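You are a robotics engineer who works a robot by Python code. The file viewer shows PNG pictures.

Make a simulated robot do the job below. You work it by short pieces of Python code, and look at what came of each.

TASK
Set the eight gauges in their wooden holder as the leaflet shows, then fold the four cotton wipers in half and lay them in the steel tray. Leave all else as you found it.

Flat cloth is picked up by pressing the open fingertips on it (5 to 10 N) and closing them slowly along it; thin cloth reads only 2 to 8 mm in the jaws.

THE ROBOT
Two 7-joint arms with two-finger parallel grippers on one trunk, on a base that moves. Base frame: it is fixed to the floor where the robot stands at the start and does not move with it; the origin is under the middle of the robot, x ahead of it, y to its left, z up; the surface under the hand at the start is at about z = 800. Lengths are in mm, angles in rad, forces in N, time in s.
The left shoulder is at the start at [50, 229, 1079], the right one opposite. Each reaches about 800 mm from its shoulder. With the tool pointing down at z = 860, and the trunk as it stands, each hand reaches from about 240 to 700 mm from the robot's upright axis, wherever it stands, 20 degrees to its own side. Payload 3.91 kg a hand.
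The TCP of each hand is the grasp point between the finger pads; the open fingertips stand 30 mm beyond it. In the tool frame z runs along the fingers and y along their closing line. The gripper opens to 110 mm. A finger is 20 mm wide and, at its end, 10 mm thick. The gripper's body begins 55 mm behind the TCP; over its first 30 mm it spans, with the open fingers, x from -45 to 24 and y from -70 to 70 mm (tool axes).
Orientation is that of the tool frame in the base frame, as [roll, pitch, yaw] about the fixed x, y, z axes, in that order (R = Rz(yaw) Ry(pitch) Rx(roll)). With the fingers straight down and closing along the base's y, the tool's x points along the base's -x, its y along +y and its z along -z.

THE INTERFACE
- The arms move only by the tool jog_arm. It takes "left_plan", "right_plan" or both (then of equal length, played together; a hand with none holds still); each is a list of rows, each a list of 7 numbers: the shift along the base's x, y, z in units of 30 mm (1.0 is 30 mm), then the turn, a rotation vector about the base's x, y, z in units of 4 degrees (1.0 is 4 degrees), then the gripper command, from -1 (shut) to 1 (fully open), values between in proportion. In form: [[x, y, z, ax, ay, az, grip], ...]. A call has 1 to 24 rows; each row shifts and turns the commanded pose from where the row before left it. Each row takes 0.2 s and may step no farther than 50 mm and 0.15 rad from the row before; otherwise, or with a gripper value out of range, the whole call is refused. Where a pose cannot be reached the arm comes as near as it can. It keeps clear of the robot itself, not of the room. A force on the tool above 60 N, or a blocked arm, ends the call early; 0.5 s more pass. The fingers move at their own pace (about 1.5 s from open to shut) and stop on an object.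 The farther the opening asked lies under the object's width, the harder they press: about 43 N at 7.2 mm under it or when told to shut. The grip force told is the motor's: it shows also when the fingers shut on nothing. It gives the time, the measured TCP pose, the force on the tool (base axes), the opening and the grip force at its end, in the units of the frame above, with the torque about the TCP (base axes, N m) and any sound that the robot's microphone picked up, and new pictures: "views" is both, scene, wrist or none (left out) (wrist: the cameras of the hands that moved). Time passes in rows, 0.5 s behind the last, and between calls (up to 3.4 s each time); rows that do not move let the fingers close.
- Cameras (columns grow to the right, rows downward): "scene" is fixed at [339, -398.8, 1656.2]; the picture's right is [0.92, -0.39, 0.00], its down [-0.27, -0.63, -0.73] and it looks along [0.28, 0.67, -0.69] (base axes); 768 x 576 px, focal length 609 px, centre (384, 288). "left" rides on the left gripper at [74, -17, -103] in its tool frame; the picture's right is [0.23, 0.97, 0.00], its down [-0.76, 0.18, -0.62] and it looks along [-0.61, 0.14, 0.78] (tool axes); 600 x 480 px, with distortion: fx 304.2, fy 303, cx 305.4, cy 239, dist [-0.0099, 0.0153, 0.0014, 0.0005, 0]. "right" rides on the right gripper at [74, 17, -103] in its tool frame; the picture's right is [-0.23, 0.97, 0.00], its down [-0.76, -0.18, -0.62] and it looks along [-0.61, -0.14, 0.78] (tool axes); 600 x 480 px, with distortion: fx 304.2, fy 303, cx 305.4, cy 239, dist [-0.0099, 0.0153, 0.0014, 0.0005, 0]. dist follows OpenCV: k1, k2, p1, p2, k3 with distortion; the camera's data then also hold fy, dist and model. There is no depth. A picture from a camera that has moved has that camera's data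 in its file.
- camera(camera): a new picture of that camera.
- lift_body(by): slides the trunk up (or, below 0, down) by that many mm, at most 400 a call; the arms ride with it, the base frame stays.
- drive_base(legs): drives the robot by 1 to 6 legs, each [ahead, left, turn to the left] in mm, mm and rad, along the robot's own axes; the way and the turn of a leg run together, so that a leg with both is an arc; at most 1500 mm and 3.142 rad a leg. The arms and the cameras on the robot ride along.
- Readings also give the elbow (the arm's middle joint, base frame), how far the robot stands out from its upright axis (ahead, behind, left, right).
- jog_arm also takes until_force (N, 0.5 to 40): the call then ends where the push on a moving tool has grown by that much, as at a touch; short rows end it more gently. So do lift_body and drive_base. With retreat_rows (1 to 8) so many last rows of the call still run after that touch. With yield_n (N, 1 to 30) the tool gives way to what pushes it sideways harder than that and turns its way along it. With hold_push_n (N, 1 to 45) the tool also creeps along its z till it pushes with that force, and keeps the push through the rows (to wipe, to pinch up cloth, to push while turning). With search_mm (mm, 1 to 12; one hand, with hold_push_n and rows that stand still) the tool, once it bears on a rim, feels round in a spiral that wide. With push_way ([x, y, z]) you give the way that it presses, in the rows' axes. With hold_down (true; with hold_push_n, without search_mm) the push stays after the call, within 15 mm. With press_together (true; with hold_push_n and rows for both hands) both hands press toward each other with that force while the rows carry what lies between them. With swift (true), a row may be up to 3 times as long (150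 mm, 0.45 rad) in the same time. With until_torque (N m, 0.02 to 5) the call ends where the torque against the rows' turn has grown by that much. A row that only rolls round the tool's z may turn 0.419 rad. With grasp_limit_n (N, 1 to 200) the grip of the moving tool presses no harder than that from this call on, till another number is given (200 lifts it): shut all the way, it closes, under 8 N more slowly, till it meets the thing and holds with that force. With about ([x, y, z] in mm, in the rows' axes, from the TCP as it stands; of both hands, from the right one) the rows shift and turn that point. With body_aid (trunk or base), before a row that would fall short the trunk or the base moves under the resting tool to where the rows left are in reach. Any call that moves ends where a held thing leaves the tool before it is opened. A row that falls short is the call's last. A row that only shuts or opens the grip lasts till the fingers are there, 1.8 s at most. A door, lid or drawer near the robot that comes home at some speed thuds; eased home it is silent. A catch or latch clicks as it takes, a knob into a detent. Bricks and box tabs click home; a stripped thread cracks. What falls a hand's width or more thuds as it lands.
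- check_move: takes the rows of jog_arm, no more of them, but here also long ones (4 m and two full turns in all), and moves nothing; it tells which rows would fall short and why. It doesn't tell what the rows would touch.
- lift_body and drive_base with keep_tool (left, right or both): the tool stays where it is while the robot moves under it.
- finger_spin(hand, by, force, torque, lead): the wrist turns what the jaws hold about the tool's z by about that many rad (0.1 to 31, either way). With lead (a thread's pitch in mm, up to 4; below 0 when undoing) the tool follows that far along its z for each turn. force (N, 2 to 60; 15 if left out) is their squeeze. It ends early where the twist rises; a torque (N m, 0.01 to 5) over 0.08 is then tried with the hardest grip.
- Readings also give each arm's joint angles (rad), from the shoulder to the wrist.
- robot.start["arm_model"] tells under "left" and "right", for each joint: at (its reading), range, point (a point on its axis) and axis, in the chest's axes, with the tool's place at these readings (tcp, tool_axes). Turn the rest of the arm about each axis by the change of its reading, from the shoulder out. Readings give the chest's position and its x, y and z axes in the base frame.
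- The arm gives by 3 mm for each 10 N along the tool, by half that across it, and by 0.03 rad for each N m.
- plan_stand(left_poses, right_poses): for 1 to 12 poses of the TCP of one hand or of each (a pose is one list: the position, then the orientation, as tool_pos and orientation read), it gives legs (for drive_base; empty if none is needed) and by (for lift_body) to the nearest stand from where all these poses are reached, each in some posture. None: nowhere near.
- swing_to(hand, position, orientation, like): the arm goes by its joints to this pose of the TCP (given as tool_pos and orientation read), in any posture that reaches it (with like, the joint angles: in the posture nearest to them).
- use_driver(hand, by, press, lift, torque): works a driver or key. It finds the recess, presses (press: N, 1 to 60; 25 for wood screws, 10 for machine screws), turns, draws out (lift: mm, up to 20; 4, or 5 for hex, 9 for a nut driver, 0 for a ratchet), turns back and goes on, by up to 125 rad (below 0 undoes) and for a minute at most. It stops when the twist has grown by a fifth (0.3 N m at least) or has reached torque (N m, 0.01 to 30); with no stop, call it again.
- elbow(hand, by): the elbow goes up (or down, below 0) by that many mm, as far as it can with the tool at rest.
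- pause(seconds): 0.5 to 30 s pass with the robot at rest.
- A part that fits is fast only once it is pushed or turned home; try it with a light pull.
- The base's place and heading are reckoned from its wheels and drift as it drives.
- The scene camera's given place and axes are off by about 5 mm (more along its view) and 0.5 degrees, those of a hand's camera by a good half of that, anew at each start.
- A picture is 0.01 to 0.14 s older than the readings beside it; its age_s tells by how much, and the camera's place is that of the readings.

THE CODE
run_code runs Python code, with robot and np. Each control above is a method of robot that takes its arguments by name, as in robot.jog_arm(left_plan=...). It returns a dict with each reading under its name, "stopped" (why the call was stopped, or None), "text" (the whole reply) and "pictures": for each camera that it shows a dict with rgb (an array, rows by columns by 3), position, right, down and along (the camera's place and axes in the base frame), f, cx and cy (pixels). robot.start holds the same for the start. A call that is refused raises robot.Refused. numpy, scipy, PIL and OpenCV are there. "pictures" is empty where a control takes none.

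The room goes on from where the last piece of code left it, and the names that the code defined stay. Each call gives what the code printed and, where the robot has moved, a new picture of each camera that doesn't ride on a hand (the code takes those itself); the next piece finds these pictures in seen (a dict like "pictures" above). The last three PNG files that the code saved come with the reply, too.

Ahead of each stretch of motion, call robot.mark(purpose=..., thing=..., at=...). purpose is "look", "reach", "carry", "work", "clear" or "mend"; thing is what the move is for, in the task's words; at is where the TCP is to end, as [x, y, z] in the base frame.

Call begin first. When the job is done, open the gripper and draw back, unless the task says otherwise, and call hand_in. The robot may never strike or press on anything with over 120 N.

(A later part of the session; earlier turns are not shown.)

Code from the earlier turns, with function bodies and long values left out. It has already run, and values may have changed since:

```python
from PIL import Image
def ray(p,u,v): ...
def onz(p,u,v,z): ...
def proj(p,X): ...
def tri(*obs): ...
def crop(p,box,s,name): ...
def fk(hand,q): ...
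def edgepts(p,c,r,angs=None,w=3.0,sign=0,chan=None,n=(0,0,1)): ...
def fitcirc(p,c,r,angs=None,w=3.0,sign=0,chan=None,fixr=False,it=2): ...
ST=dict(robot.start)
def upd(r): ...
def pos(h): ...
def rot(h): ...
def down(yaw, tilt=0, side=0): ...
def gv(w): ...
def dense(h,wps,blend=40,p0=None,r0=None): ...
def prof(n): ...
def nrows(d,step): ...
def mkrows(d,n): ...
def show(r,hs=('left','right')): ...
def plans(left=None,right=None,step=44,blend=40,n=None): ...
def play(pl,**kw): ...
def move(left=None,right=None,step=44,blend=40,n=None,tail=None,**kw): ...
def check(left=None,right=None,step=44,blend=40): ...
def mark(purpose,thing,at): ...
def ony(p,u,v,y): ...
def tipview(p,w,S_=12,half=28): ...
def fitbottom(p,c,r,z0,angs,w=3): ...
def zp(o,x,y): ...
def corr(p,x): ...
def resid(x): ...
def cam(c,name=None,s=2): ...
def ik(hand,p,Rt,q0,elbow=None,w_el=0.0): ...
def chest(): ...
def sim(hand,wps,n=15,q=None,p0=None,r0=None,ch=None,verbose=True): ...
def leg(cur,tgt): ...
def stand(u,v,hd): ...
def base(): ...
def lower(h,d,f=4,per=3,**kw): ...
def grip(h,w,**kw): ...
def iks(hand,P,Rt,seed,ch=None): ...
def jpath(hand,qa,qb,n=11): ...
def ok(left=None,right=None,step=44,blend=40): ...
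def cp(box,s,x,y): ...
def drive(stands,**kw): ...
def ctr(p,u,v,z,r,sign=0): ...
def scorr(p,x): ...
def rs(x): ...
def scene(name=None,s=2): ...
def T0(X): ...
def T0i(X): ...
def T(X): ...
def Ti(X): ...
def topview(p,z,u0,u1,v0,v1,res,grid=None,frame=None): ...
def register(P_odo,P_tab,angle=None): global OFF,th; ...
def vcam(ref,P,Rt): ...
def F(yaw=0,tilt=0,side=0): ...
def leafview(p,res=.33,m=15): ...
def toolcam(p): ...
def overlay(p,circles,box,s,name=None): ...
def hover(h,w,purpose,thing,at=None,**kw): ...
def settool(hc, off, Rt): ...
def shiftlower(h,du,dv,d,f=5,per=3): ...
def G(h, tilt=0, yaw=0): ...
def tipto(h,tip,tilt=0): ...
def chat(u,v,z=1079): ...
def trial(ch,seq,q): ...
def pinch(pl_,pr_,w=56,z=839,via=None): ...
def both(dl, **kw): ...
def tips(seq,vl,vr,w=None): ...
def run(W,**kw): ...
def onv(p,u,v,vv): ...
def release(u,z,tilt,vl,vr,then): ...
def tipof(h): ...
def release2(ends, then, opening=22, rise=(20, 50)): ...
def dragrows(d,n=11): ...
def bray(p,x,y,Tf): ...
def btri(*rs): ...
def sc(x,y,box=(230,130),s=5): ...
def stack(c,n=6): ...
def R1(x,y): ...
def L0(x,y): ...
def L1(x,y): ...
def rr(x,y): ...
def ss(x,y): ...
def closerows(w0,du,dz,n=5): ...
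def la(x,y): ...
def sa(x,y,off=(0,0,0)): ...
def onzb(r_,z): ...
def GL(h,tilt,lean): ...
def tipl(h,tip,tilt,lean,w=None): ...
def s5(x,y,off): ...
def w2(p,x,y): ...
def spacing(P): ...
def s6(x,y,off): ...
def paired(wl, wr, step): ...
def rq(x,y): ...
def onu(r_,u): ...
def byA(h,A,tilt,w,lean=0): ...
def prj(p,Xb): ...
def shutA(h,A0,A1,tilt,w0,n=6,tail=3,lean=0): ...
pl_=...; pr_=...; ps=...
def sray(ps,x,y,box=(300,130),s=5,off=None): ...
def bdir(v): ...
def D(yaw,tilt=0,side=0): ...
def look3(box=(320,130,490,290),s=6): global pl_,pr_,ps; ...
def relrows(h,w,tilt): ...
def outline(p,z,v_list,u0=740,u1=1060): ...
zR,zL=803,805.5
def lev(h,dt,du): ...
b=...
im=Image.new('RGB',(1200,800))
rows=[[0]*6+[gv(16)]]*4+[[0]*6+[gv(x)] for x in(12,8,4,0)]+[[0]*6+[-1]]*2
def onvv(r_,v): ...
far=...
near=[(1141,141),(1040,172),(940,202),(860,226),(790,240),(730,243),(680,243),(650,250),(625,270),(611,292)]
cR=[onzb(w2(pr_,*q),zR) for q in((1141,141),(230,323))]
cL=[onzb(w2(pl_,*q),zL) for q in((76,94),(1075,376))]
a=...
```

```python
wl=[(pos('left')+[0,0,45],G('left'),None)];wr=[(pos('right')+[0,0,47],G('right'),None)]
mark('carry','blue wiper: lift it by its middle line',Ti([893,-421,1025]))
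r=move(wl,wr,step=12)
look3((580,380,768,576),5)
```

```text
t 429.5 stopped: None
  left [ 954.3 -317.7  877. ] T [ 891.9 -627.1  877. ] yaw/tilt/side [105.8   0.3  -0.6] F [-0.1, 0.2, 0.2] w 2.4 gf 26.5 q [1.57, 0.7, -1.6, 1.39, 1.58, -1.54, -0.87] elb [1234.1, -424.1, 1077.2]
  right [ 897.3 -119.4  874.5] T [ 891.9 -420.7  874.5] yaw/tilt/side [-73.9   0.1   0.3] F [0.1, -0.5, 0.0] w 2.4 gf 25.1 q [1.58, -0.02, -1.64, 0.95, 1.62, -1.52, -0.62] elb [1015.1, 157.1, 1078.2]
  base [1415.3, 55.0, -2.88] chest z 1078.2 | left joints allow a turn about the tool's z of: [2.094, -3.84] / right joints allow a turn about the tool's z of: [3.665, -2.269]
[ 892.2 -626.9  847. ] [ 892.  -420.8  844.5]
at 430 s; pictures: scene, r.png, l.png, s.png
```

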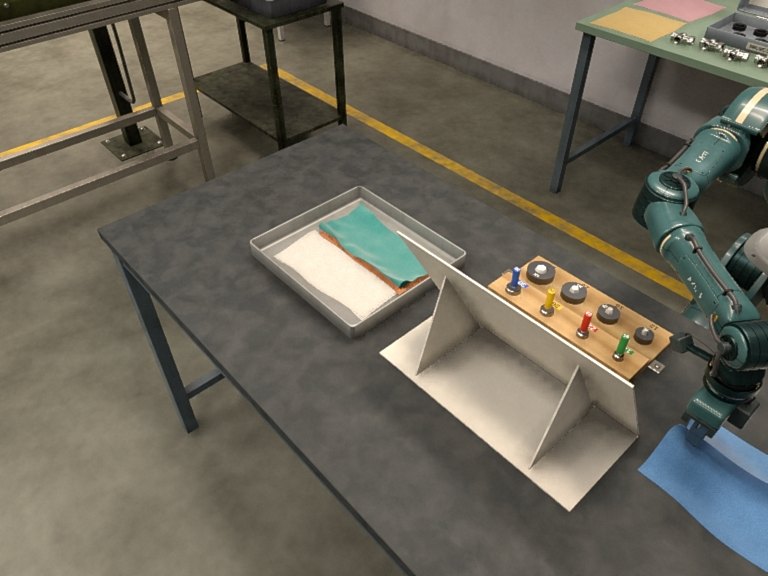

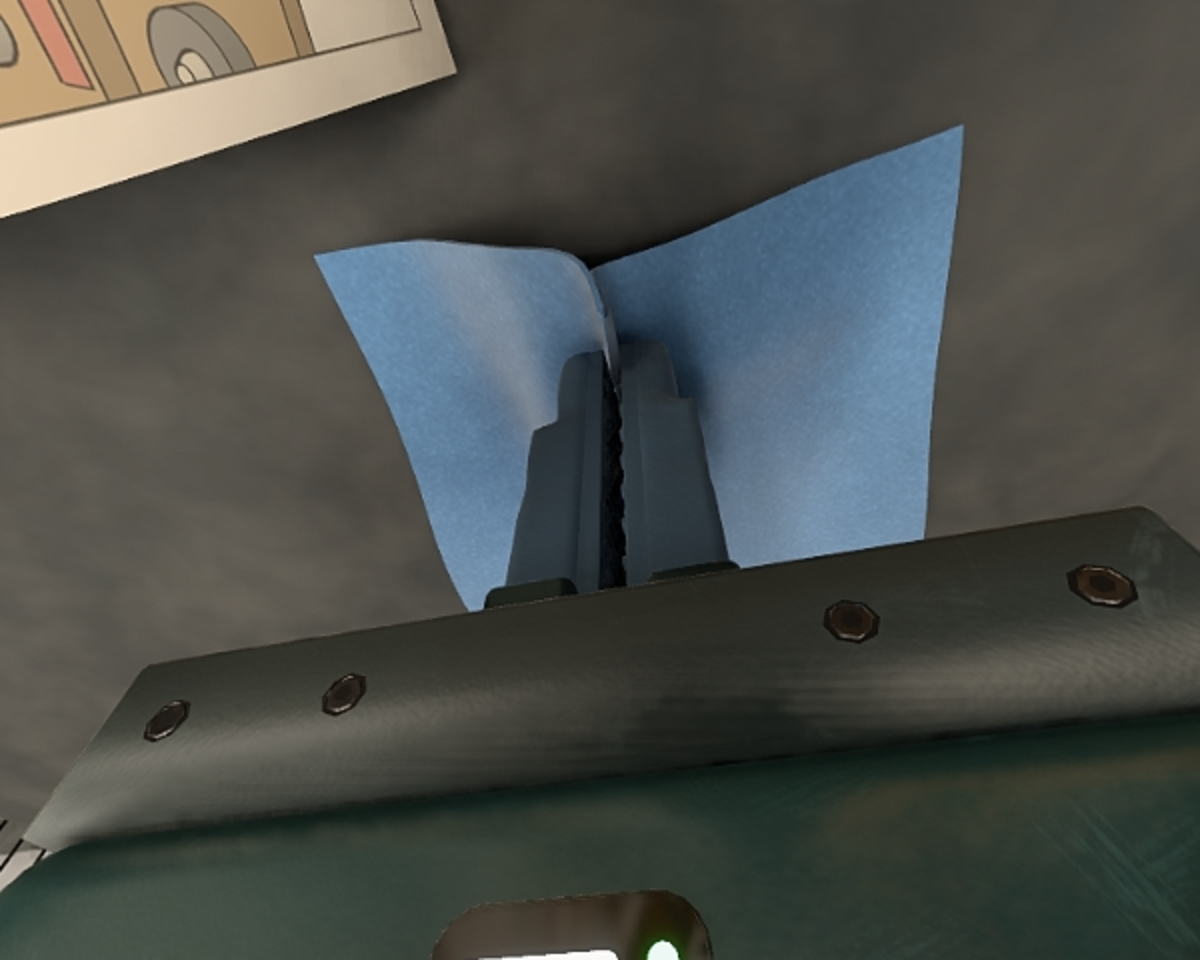

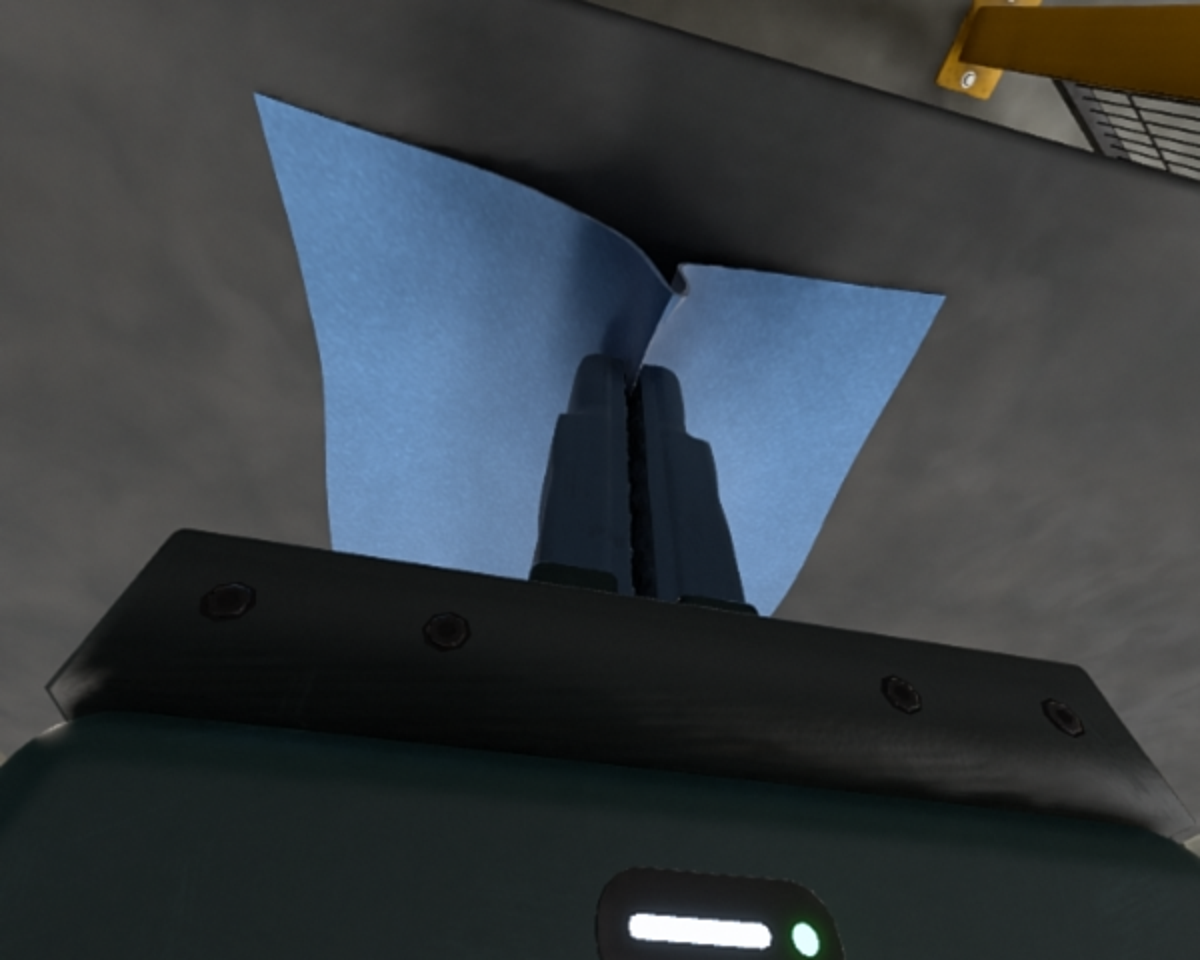

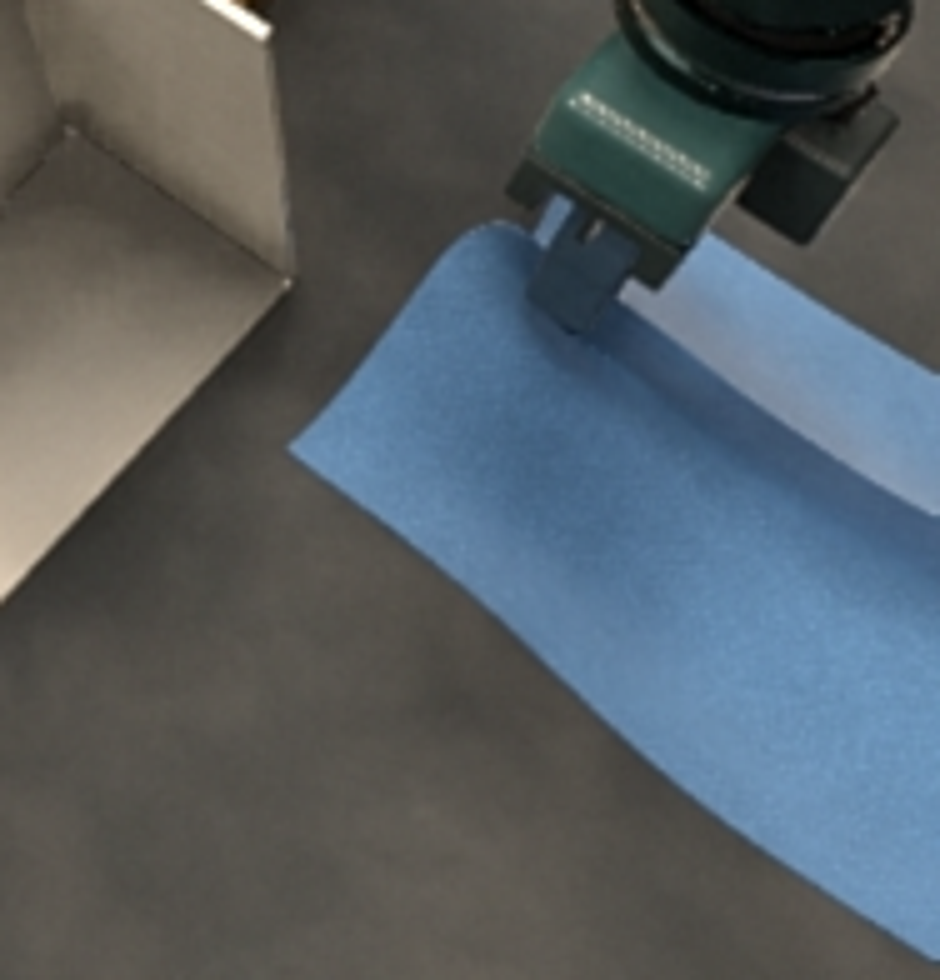

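```python
cR=[onzb(w2(pr_,*q),zR) for q in((963,124),(314,256))];cL=[onzb(w2(pl_,*q),zL) for q in((254,92),(946,296))]
print(np.round(cR,1).tolist(),np.mean(cR,0).round(1),np.linalg.norm(cR[0]-cR[1]));print(np.round(cL,1).tolist(),np.mean(cL,0).round(1),np.linalg.norm(cL[0]-cL[1]))
for o_ in outline(pr_,zR,(-420,-460,-500)): print('R',o_)
for o_ in outline(pl_,zL,(-627,-575,-540)): print('L',o_)
for h,c in(('right',cR),('left',cL)): print(h,[round(float(np.hypot(x[0]-tipof(h)[0],x[2]-tipof(h)[2])),1) for x in c])
```

```text
[[984.0, -392.5, 803.0], [814.5, -384.8, 803.0]] [ 899.3 -388.6  803. ] 169.64378245847317
[[993.1, -664.5, 805.5], [803.7, -656.4, 805.5]] [ 898.4 -660.5  805.5] 189.6001002524241
R (-420, np.float64(813.5), np.float64(984.5), np.float64(899.0))
R (-460, np.float64(809.5), np.float64(983.5), np.float64(896.5))
R (-500, np.float64(802.5), np.float64(984.5), np.float64(893.5))
L (-627, np.float64(802.5), np.float64(987.0), np.float64(894.75))
L (-575, np.float64(800.5), np.float64(982.5), np.float64(891.5))
L (-540, np.float64(797.0), np.float64(984.0), np.float64(890.5))
right [100.9, 87.9]
left [109.1, 97.8]
at 430 s; pictures: none, as the robot has not moved
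```

```python
wl=[(Ti([893,-627,950]),G('left'),None),(Ti([903,-627,1027]),G('left',4),None)]
wr=[(Ti([893,-421,947.5]),G('right'),None),(Ti([903,-421,1024.5]),G('right',4),None)]
mark('carry','blue wiper',wr[-1][0])
if ok(wl,wr):
    r=move(wl,wr,step=24)
    if not r['stopped'] and min(r['left_grip_width'],r['right_grip_width'])>1.5:
        mark('carry','blue wiper: to the steel tray',Ti([873,400,1024]))
        r=drive([(1445,270,-180),(1410,412,-180)])
    for k in range(4): _=cam('right')
    look3((230,50,500,345),4)
```

```text
t 432.1 stopped: None
  left [ 965.3 -314.4 1027.3] T [ 903.4 -626.9 1027.3] yaw/tilt/side [106.1  -0.3   4.4] F [0.5, 0.1, 0.4] w 2.4 gf 26.9 q [1.82, 0.72, -1.5, 1.44, 1.67, -1.77, -0.82] elb [1245.2, -425.0, 1138.9]
  right [ 908.6 -116.4 1023.9] T [ 903.6 -421.  1023.9] yaw/tilt/side [-74.1  -0.1  -4.1] F [-0.2, -0.5, -0.1] w 2.4 gf 25.6 q [1.82, 0.0, -1.52, 1.0, 1.7, -1.71, -0.57] elb [1023.0, 164.1, 1156.1]
  base [1415.3, 55.0, -2.88] chest z 1077.8 | left joints allow a turn about the tool's z of: [2.094, -3.84] / right joints allow a turn about the tool's z of: [3.665, -2.443]
[[-1.01, -666.26, 0.02], [35.0, -142.0, 0.0]]
t 439.9 stopped: None
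  left [ 717.6  437.4 1027.2] T [ 873.   164.  1027.2] yaw/tilt/side [107.   -0.2   4.1] F [0.4, -0.4, 0.5] w 2.4 gf 26.1 q [1.81, 0.72, -1.5, 1.43, 1.67, -1.77, -0.83] elb [999.1, 331.9, 1138.9]
  right [ 658.1  634.1 1024. ] T [ 870.1  369.5 1024. ] yaw/tilt/side [-73.2  -0.1  -4.1] F [-0.1, -0.6, -0.2] w 2.4 gf 26.0 q [1.82, 0.0, -1.52, 1.0, 1.7, -1.71, -0.57] elb [767.0, 916.9, 1155.9]
  base [1160.2, 814.2, -2.859] chest z 1077.8 | 
base T [1402.4  403.9] -179.8436163238475 [590.0, 300.0, 480.0, 300.0]
[870.8 163.9 997.3] [868.  369.5 994.1]
at 440 s; pictures: scene, r.png, l.png, s.png
```

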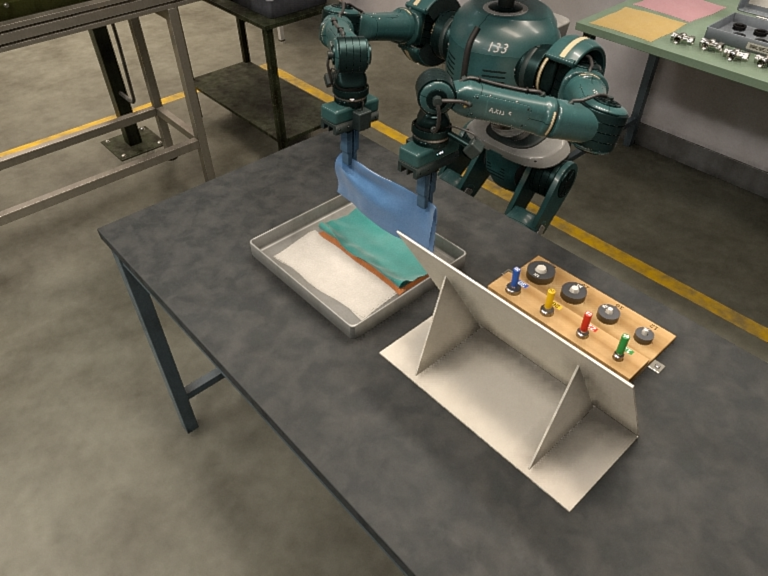

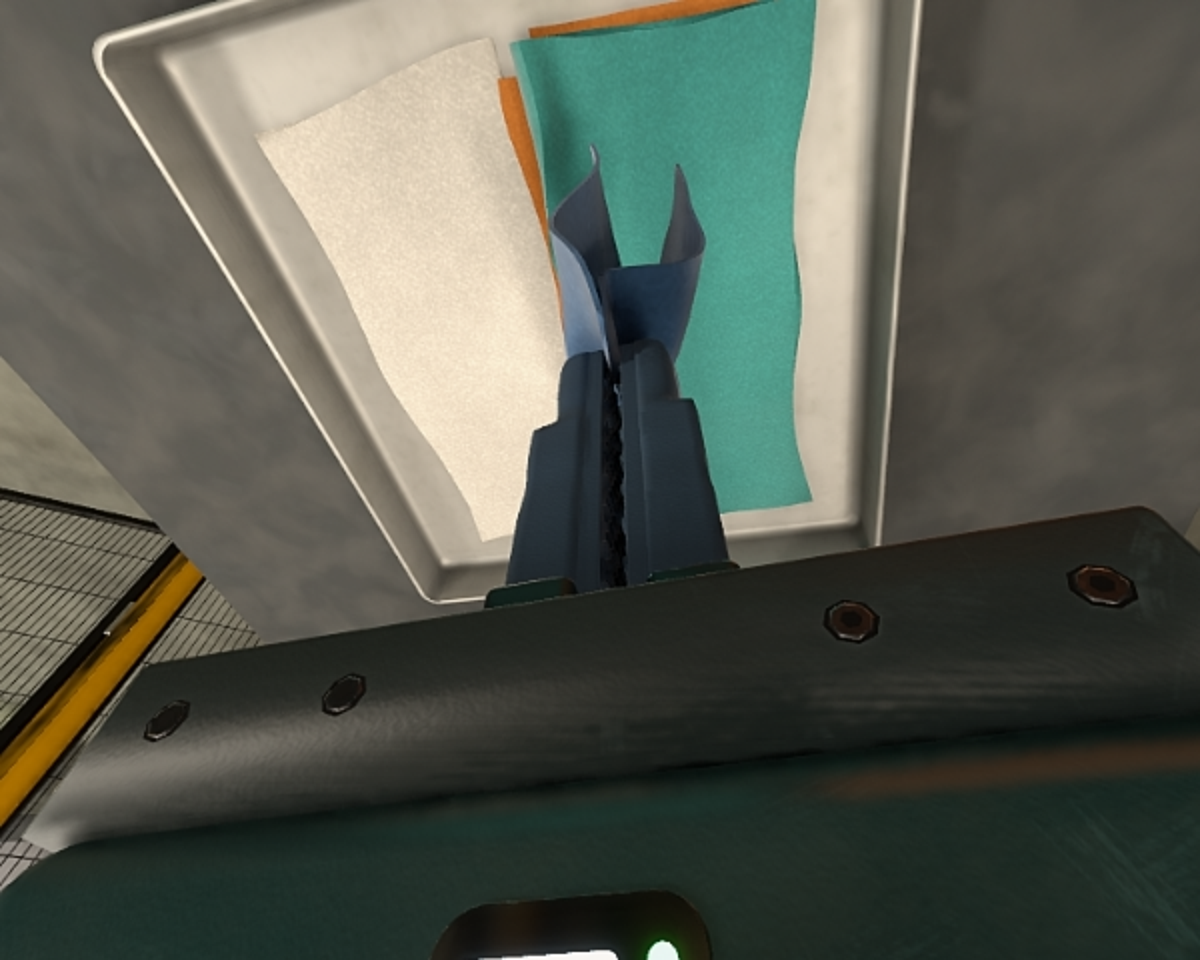

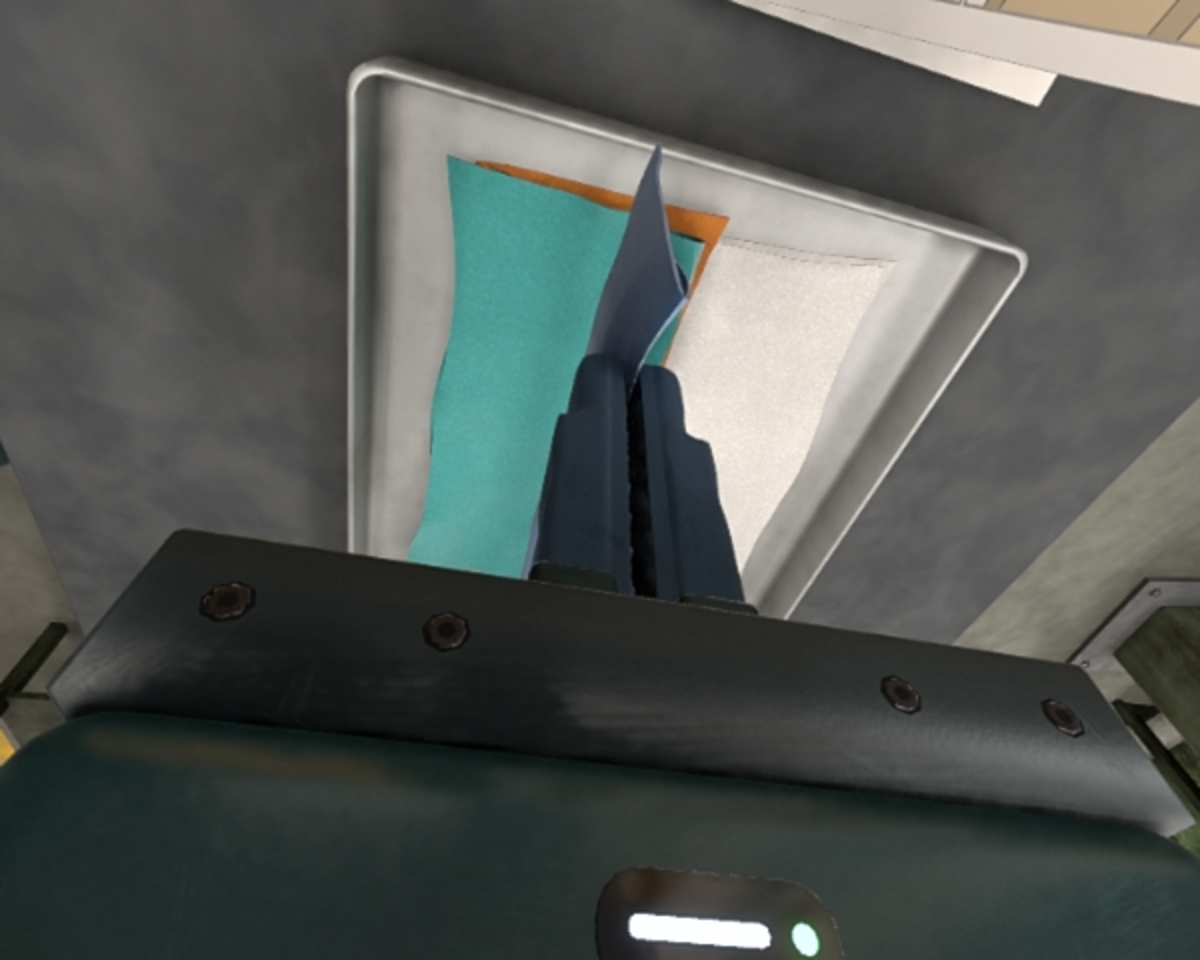

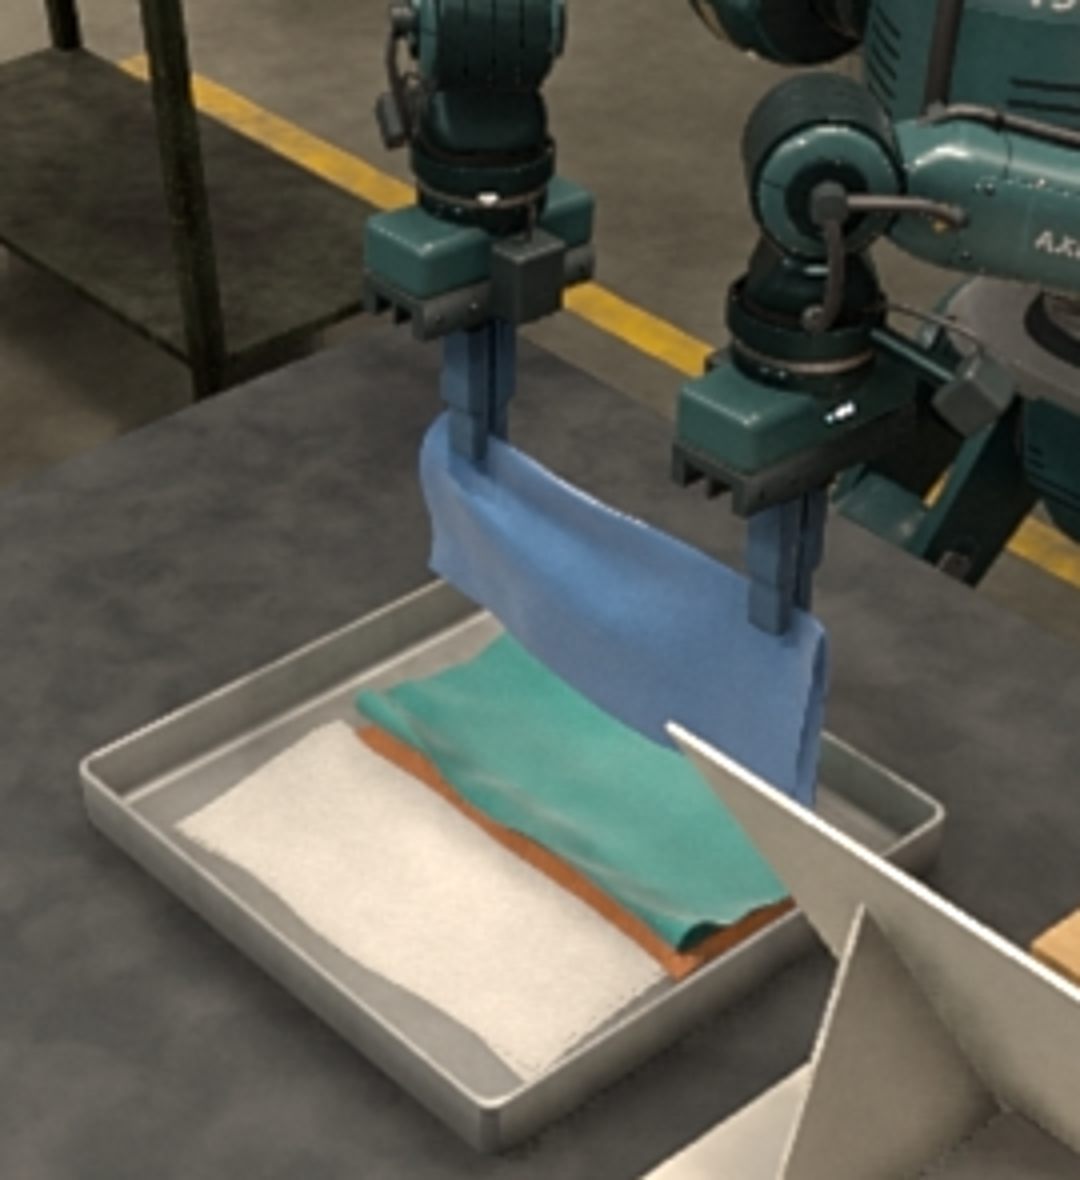

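```python
B_=((230,50),4)
print('tray R',[onzb(w2(pr_,*q),843).round(0).tolist() for q in((100,45),(916,10),(880,500),(432,600))])
print('tray L',[onzb(w2(pl_,*q),845).round(0).tolist() for q in((1023,255),(358,70),(352,500),(790,615))])
print('white',[onzb(w2(pr_,*q),807).round(0).tolist() for q in((258,138),(490,39))],[onzb(w2(pl_,*q),809).round(0).tolist() for q in((895,262),(725,240))])
print('teal fold',onzb(w2(pr_,512,43),820).round(0),onzb(w2(pl_,703,241),820).round(0))
print('leaflet edge',onzb(w2(pl_,1038,106),804).round(0))
# scene offsets now, from the fingertips
oR=tipof('right')+[-10,-10,0]-onu(sray(ps,478,463,*B_),tipof('right')[0]-10);oL=tipof('left')+[-10,-10,0]-onu(sray(ps,782,634,*B_),tipof('left')[0]-10);print(oR,oL)
print('far flap R corner',btri(sray(ps,430,570,*B_,oR),w2(pr_,593,145)))
print('near flap R corner, at v 398/403',[onvv(w2(pr_,679,163),v_).round(0) for v_ in(395,400,405)])
print('L corner',[onvv(w2(pl_,659,145),v_).round(0) for v_ in(122,127,132)])
print('hem mid',onu(sray(ps,600,708,*B_,oR),868))
```

```text
tray R [[672.0, 469.0, 843.0], [974.0, 415.0, 843.0], [973.0, 182.0, 843.0], [666.0, 132.0, 843.0]]
tray L [[666.0, 135.0, 845.0], [970.0, 133.0, 845.0], [975.0, 353.0, 845.0], [662.0, 412.0, 845.0]]
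white [[692.0, 427.0, 807.0], [814.0, 439.0, 807.0]] [[704.0, 160.0, 809.0], [799.0, 170.0, 809.0]]
teal fold [826. 436. 820.] [813. 170. 820.]
leaflet edge [673.  79. 804.]
[-0.   2.5  0.1] [-0.2 11.9 -1.7]
far flap R corner (array([860.5, 407.3, 904.4]), [0.7, 0.7])
near flap R corner, at v 398/403 [array([887., 395., 899.]), array([887., 400., 923.]), array([888., 405., 947.])]
L corner [array([862., 122., 906.]), array([856., 127., 871.]), array([850., 132., 836.])]
hem mid [868. 279. 879.]
at 440 s; pictures: none, as the robot has not moved
```

```python
seq=[(850,180,992,8,0),(790,197,974,18,0),(715,200,950,29,-3),(694,200,936,31,-5),(695,200,925,31,-6),(723,200,912,30,-6),(750,200,895,30,-4),(780,200,868,33,-2),(801,200,848,39,0),(815,200,836,45,0)]
wl=[tipl('left',[u,v_,z],t_,0) for u,v_,z,t_,dz in seq]
wr=[tipl('right',[u-1,v_+205.6,z-3+dz],t_,0) for u,v_,z,t_,dz in seq]
# quicker over the free stretch, slow from the first touch on
Pa=paired(wl[:4],wr[:4],24)
svST=dict(ST)
for h,w_ in(('left',wl[3]),('right',wr[3])): ST[h+'_tool_pos']=list(w_[0]);ST[h+'_orientation']=list(w_[1].as_euler('xyz'))
Pb=paired(wl[4:],wr[4:],13)
ST.update(svST)
PP={h:Pa[h]+Pb[h] for h in Pa};print(len(Pa['left_plan']),len(Pb['left_plan']),spacing(PP))
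ck={h:[[float(x) for x in row] for row in v[:24]] for h,v in PP.items()}
t=robot.check_move(**ck)['text'];print(t)
print(ok(wl,wr))
```

```text
9 15 [206. 206. 206. 206. 206. 206. 206. 206. 206. 206. 206. 206. 206. 206.
 206. 206. 206. 206. 206. 206. 206. 206. 206. 206.]
every row is in reach
True
at 440 s; pictures: scene
```

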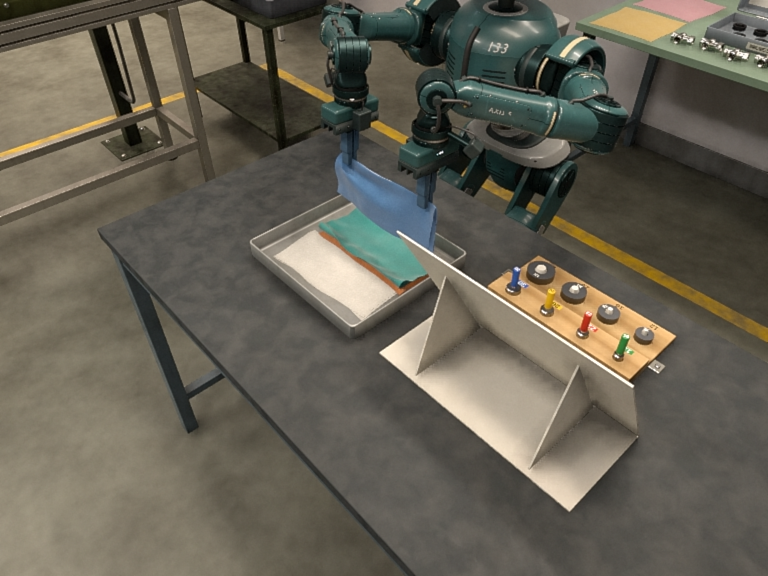

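```python
mark('carry','blue wiper: lay it in the tray',wr[-1][0])
r=play(Pa)
for k in range(3): _=cam('right')
look3((200,120,470,345),4)
```

```text
t 442.9 stopped: None
  left [550.2 427.6 961.6] T [709.4 200.8 961.6] yaw/tilt/side [106.1  -0.2  31. ] F [0.1, 0.5, 0.0] w 2.4 gf 27.2 q [1.64, 0.46, -1.54, 1.05, 1.28, -1.21, -0.94] elb [935.0, 384.9, 1099.1]
  right [492.3 624.5 953.2] T [708.1 406.1 953.2] yaw/tilt/side [-74.    0.2 -31.1] F [-0.1, -0.6, -0.3] w 2.4 gf 25.5 q [1.66, -0.08, -1.65, 0.63, 1.33, -1.19, -0.79] elb [768.1, 891.2, 1105.9]
  base [1160.1, 814.6, -2.859] chest z 1078.6 | left joints allow a turn about the tool's z of: [2.094, -4.014] / right joints allow a turn about the tool's z of: [3.84, -2.094]
[693.9 200.8 935.9] [692.6 406.  927.5]
at 443 s; pictures: scene, r.png, l.png, s.png
```

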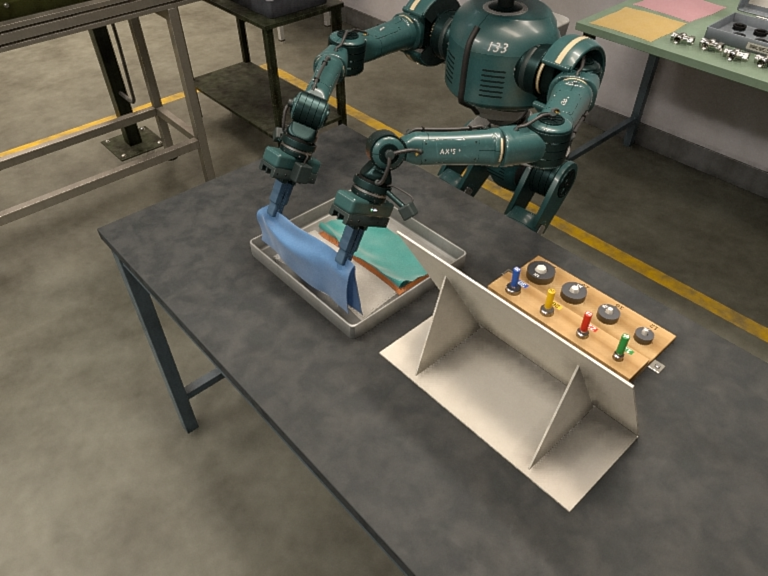

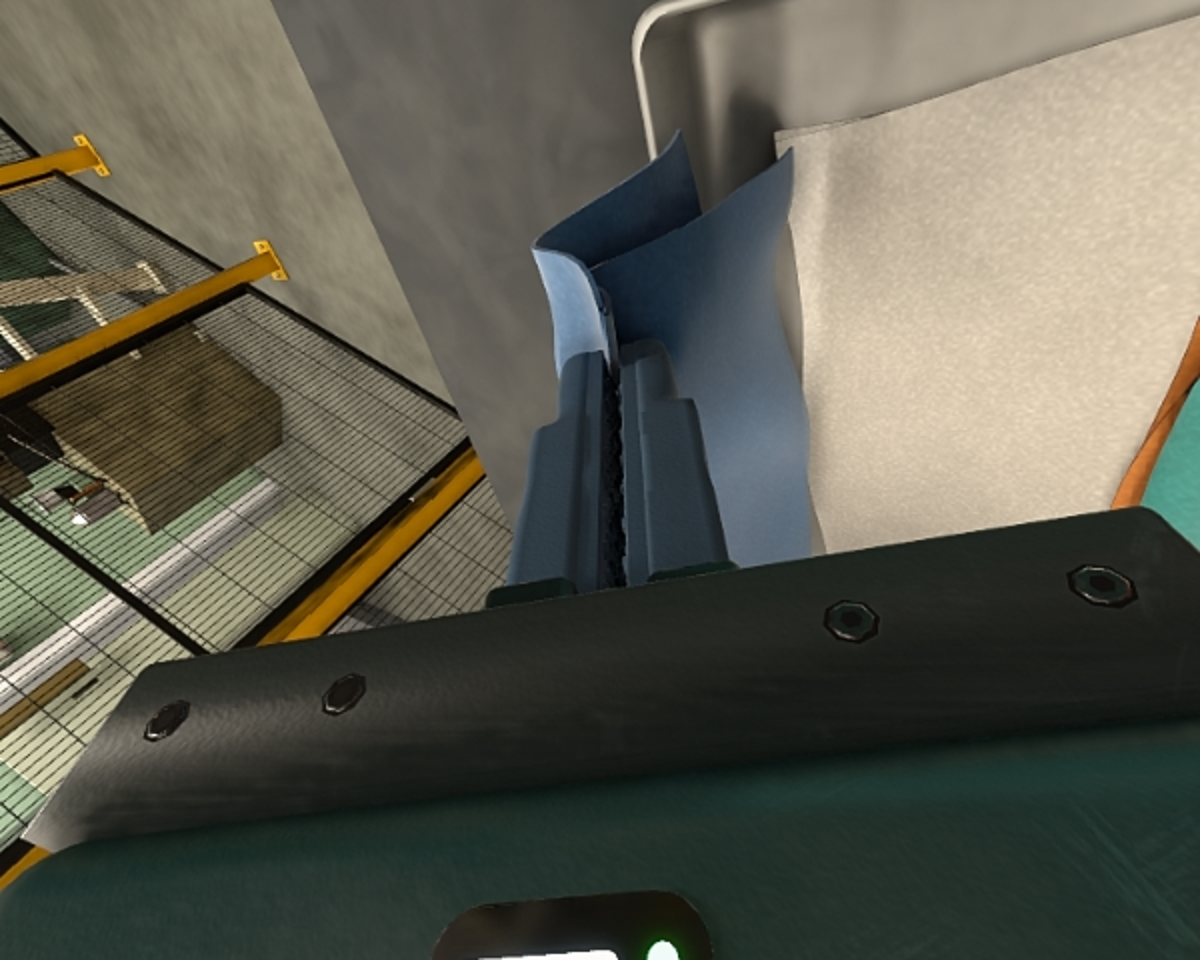

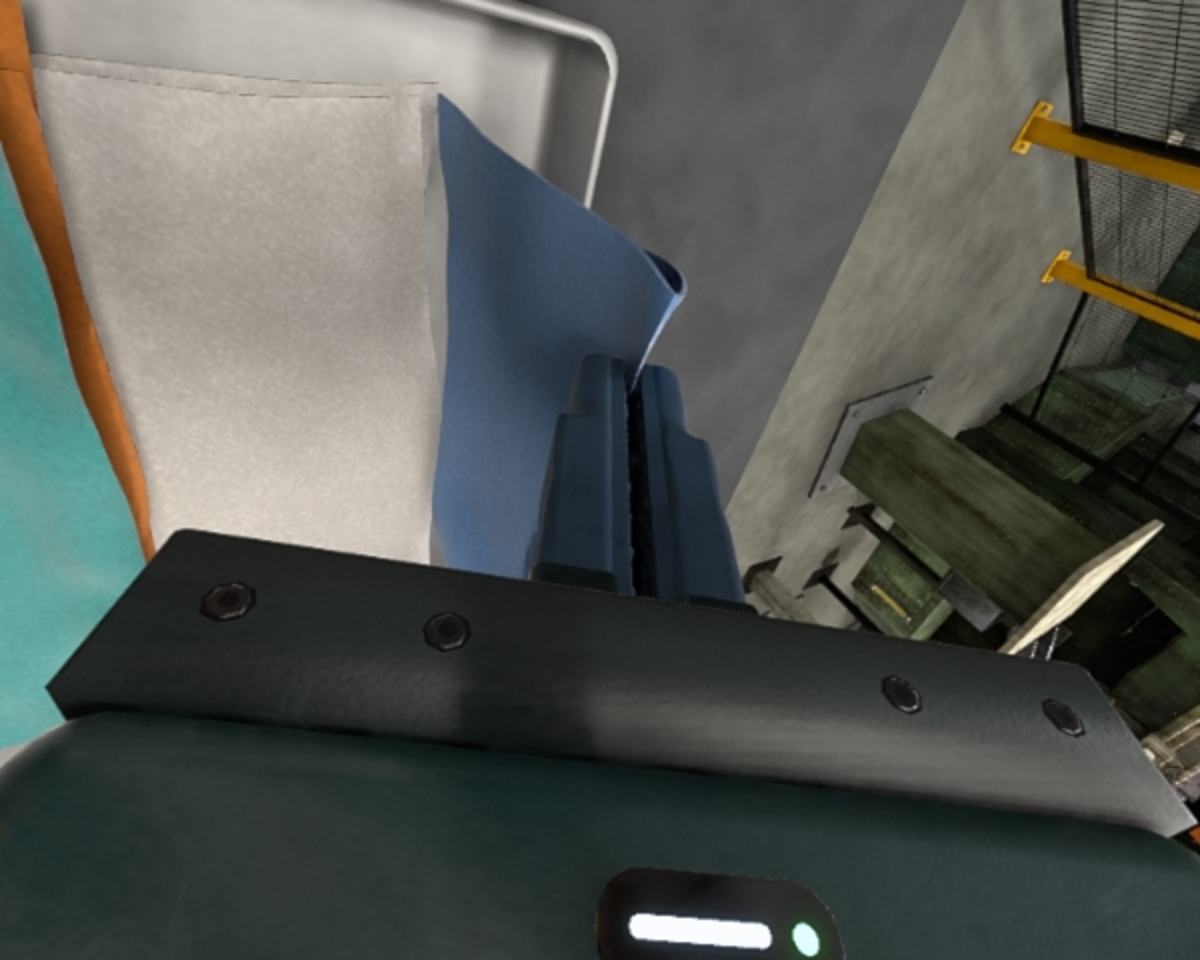

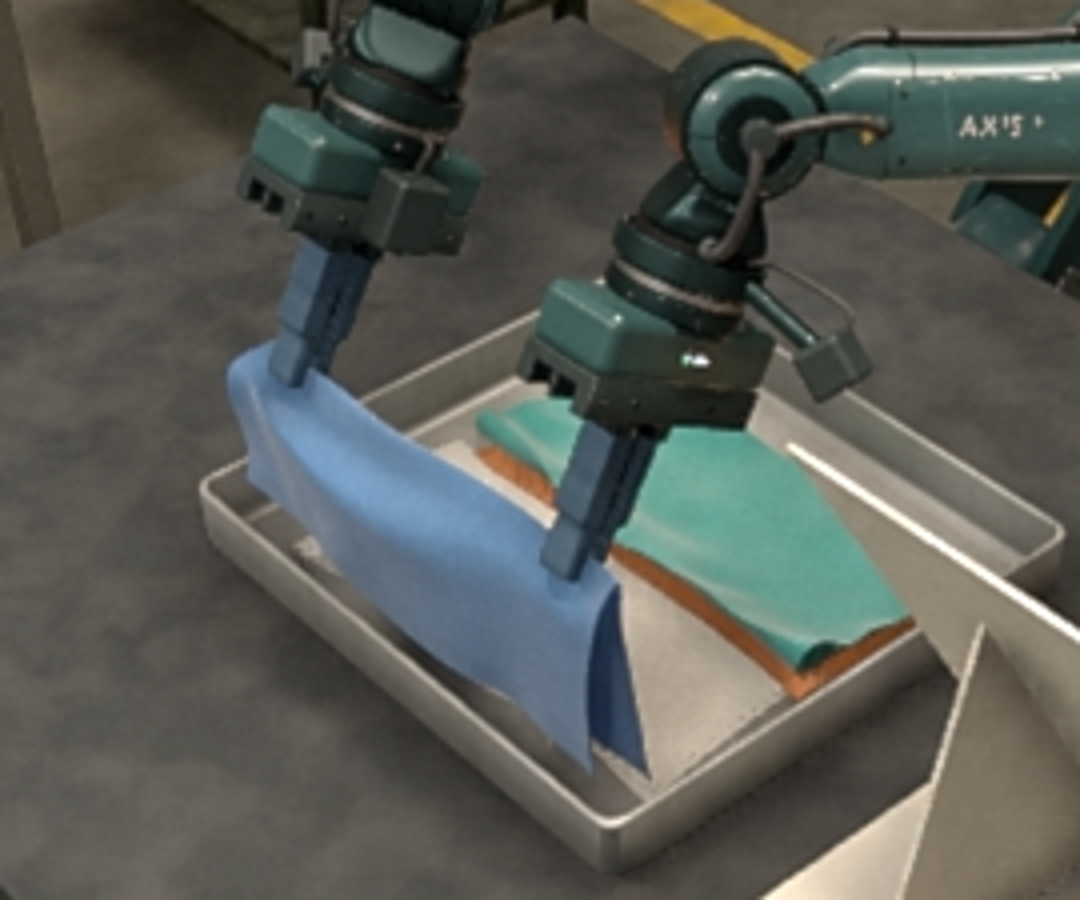

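```python
B_=((200,120),4)
oR=tipof('right')+[-9,-10,6]-onu(sray(ps,294,386,*B_),tipof('right')[0]-9);oL=tipof('left')+[-9,-10,6]-onu(sray(ps,572,580,*B_),tipof('left')[0]-9);print(oR,oL)
print('near L',btri(sray(ps,650,779,*B_,oL),w2(pl_,439,94)))
print('far R',btri(sray(ps,249,482,*B_,oR),w2(pr_,679,129)))
print('near R',[onvv(w2(pr_,792,147),v_).round(0) for v_ in(428,432,436,440)])
print('far L',[onvv(sray(ps,591,772,*B_,oL),v_).round(0) for v_ in(160,166,172)])
print('near hem mid',btri(w2(pl_,433,520),w2(pr_,808,440)),btri(w2(pl_,445,350),w2(pr_,812,540)))
print('far hem mid',[onu(sray(ps,430,650,*B_,oR),u) for u in(670,678,686)])
```

```text
[-0.4  9.  -3.5] [-0.1 19.8 -4.1]
near L (array([704.2, 162.5, 823. ]), [1.7, 1.7])
far R (array([675.8, 443.5, 848.7]), [0.6, 0.6])
near R [array([700., 428., 821.]), array([706., 432., 838.]), array([711., 436., 855.]), array([717., 440., 872.])]
far L [array([665., 160., 857.]), array([670., 166., 849.]), array([675., 172., 842.])]
near hem mid (array([706. , 327.6, 841.1]), [1.2, 1.2]) (array([699. , 251.1, 822.3]), [1.5, 1.5])
far hem mid [array([670., 280., 842.]), array([678., 292., 829.]), array([686., 305., 816.])]
at 443 s; pictures: none, as the robot has not moved
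```

```python
seq=[(695,200.5,927,31,-5),(730,200.5,916,30,-6),(757,200.5,901,30,-5),(786,200.5,873,33,-3),(808,200.5,850,39,-1),(823,200.5,839,45,0)]
wl=[tipl('left',[u,v_,z],t_,0) for u,v_,z,t_,dz in seq]
wr=[tipl('right',[u-1.5,v_+205.3,z-3+dz],t_,0) for u,v_,z,t_,dz in seq]
PP=paired(wl,wr,13)
t=robot.check_move(**{h:[[float(x) for x in row] for row in v] for h,v in PP.items()})['text'];print(t)
mark('carry','blue wiper: lay it in the tray',wr[-1][0])
if 'every row' in t:
    r=play(PP);look3((220,130,480,345),4)
```

```text
every row is in reach
t 446.8 stopped: None
  left [679.6 464.7 861.1] T [844.  200.8 861.1] yaw/tilt/side [106.1   0.4  45. ] F [0.0, 0.4, 0.6] w 2.4 gf 26.4 q [1.45, 0.86, -1.7, 1.91, 0.65, -1.09, -0.24] elb [1031.0, 305.9, 1051.0]
  right [622.1 661.  858.2] T [843.  405.3 858.2] yaw/tilt/side [-74.1  -0.  -45.1] F [-0.6, -0.2, -0.8] w 2.4 gf 25.1 q [1.62, 0.22, -1.91, 1.63, 0.77, -1.22, 0.12] elb [741.1, 983.2, 1088.0]
  base [1160.1, 814.6, -2.859] chest z 1078.3 | left joints allow a turn about the tool's z of: [3.316, -4.538] / right joints allow a turn about the tool's z of: [4.189, -3.491]
[822.8 200.9 839.9] [821.7 405.3 837. ]
at 447 s; pictures: scene, r.png, l.png, s.png
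```

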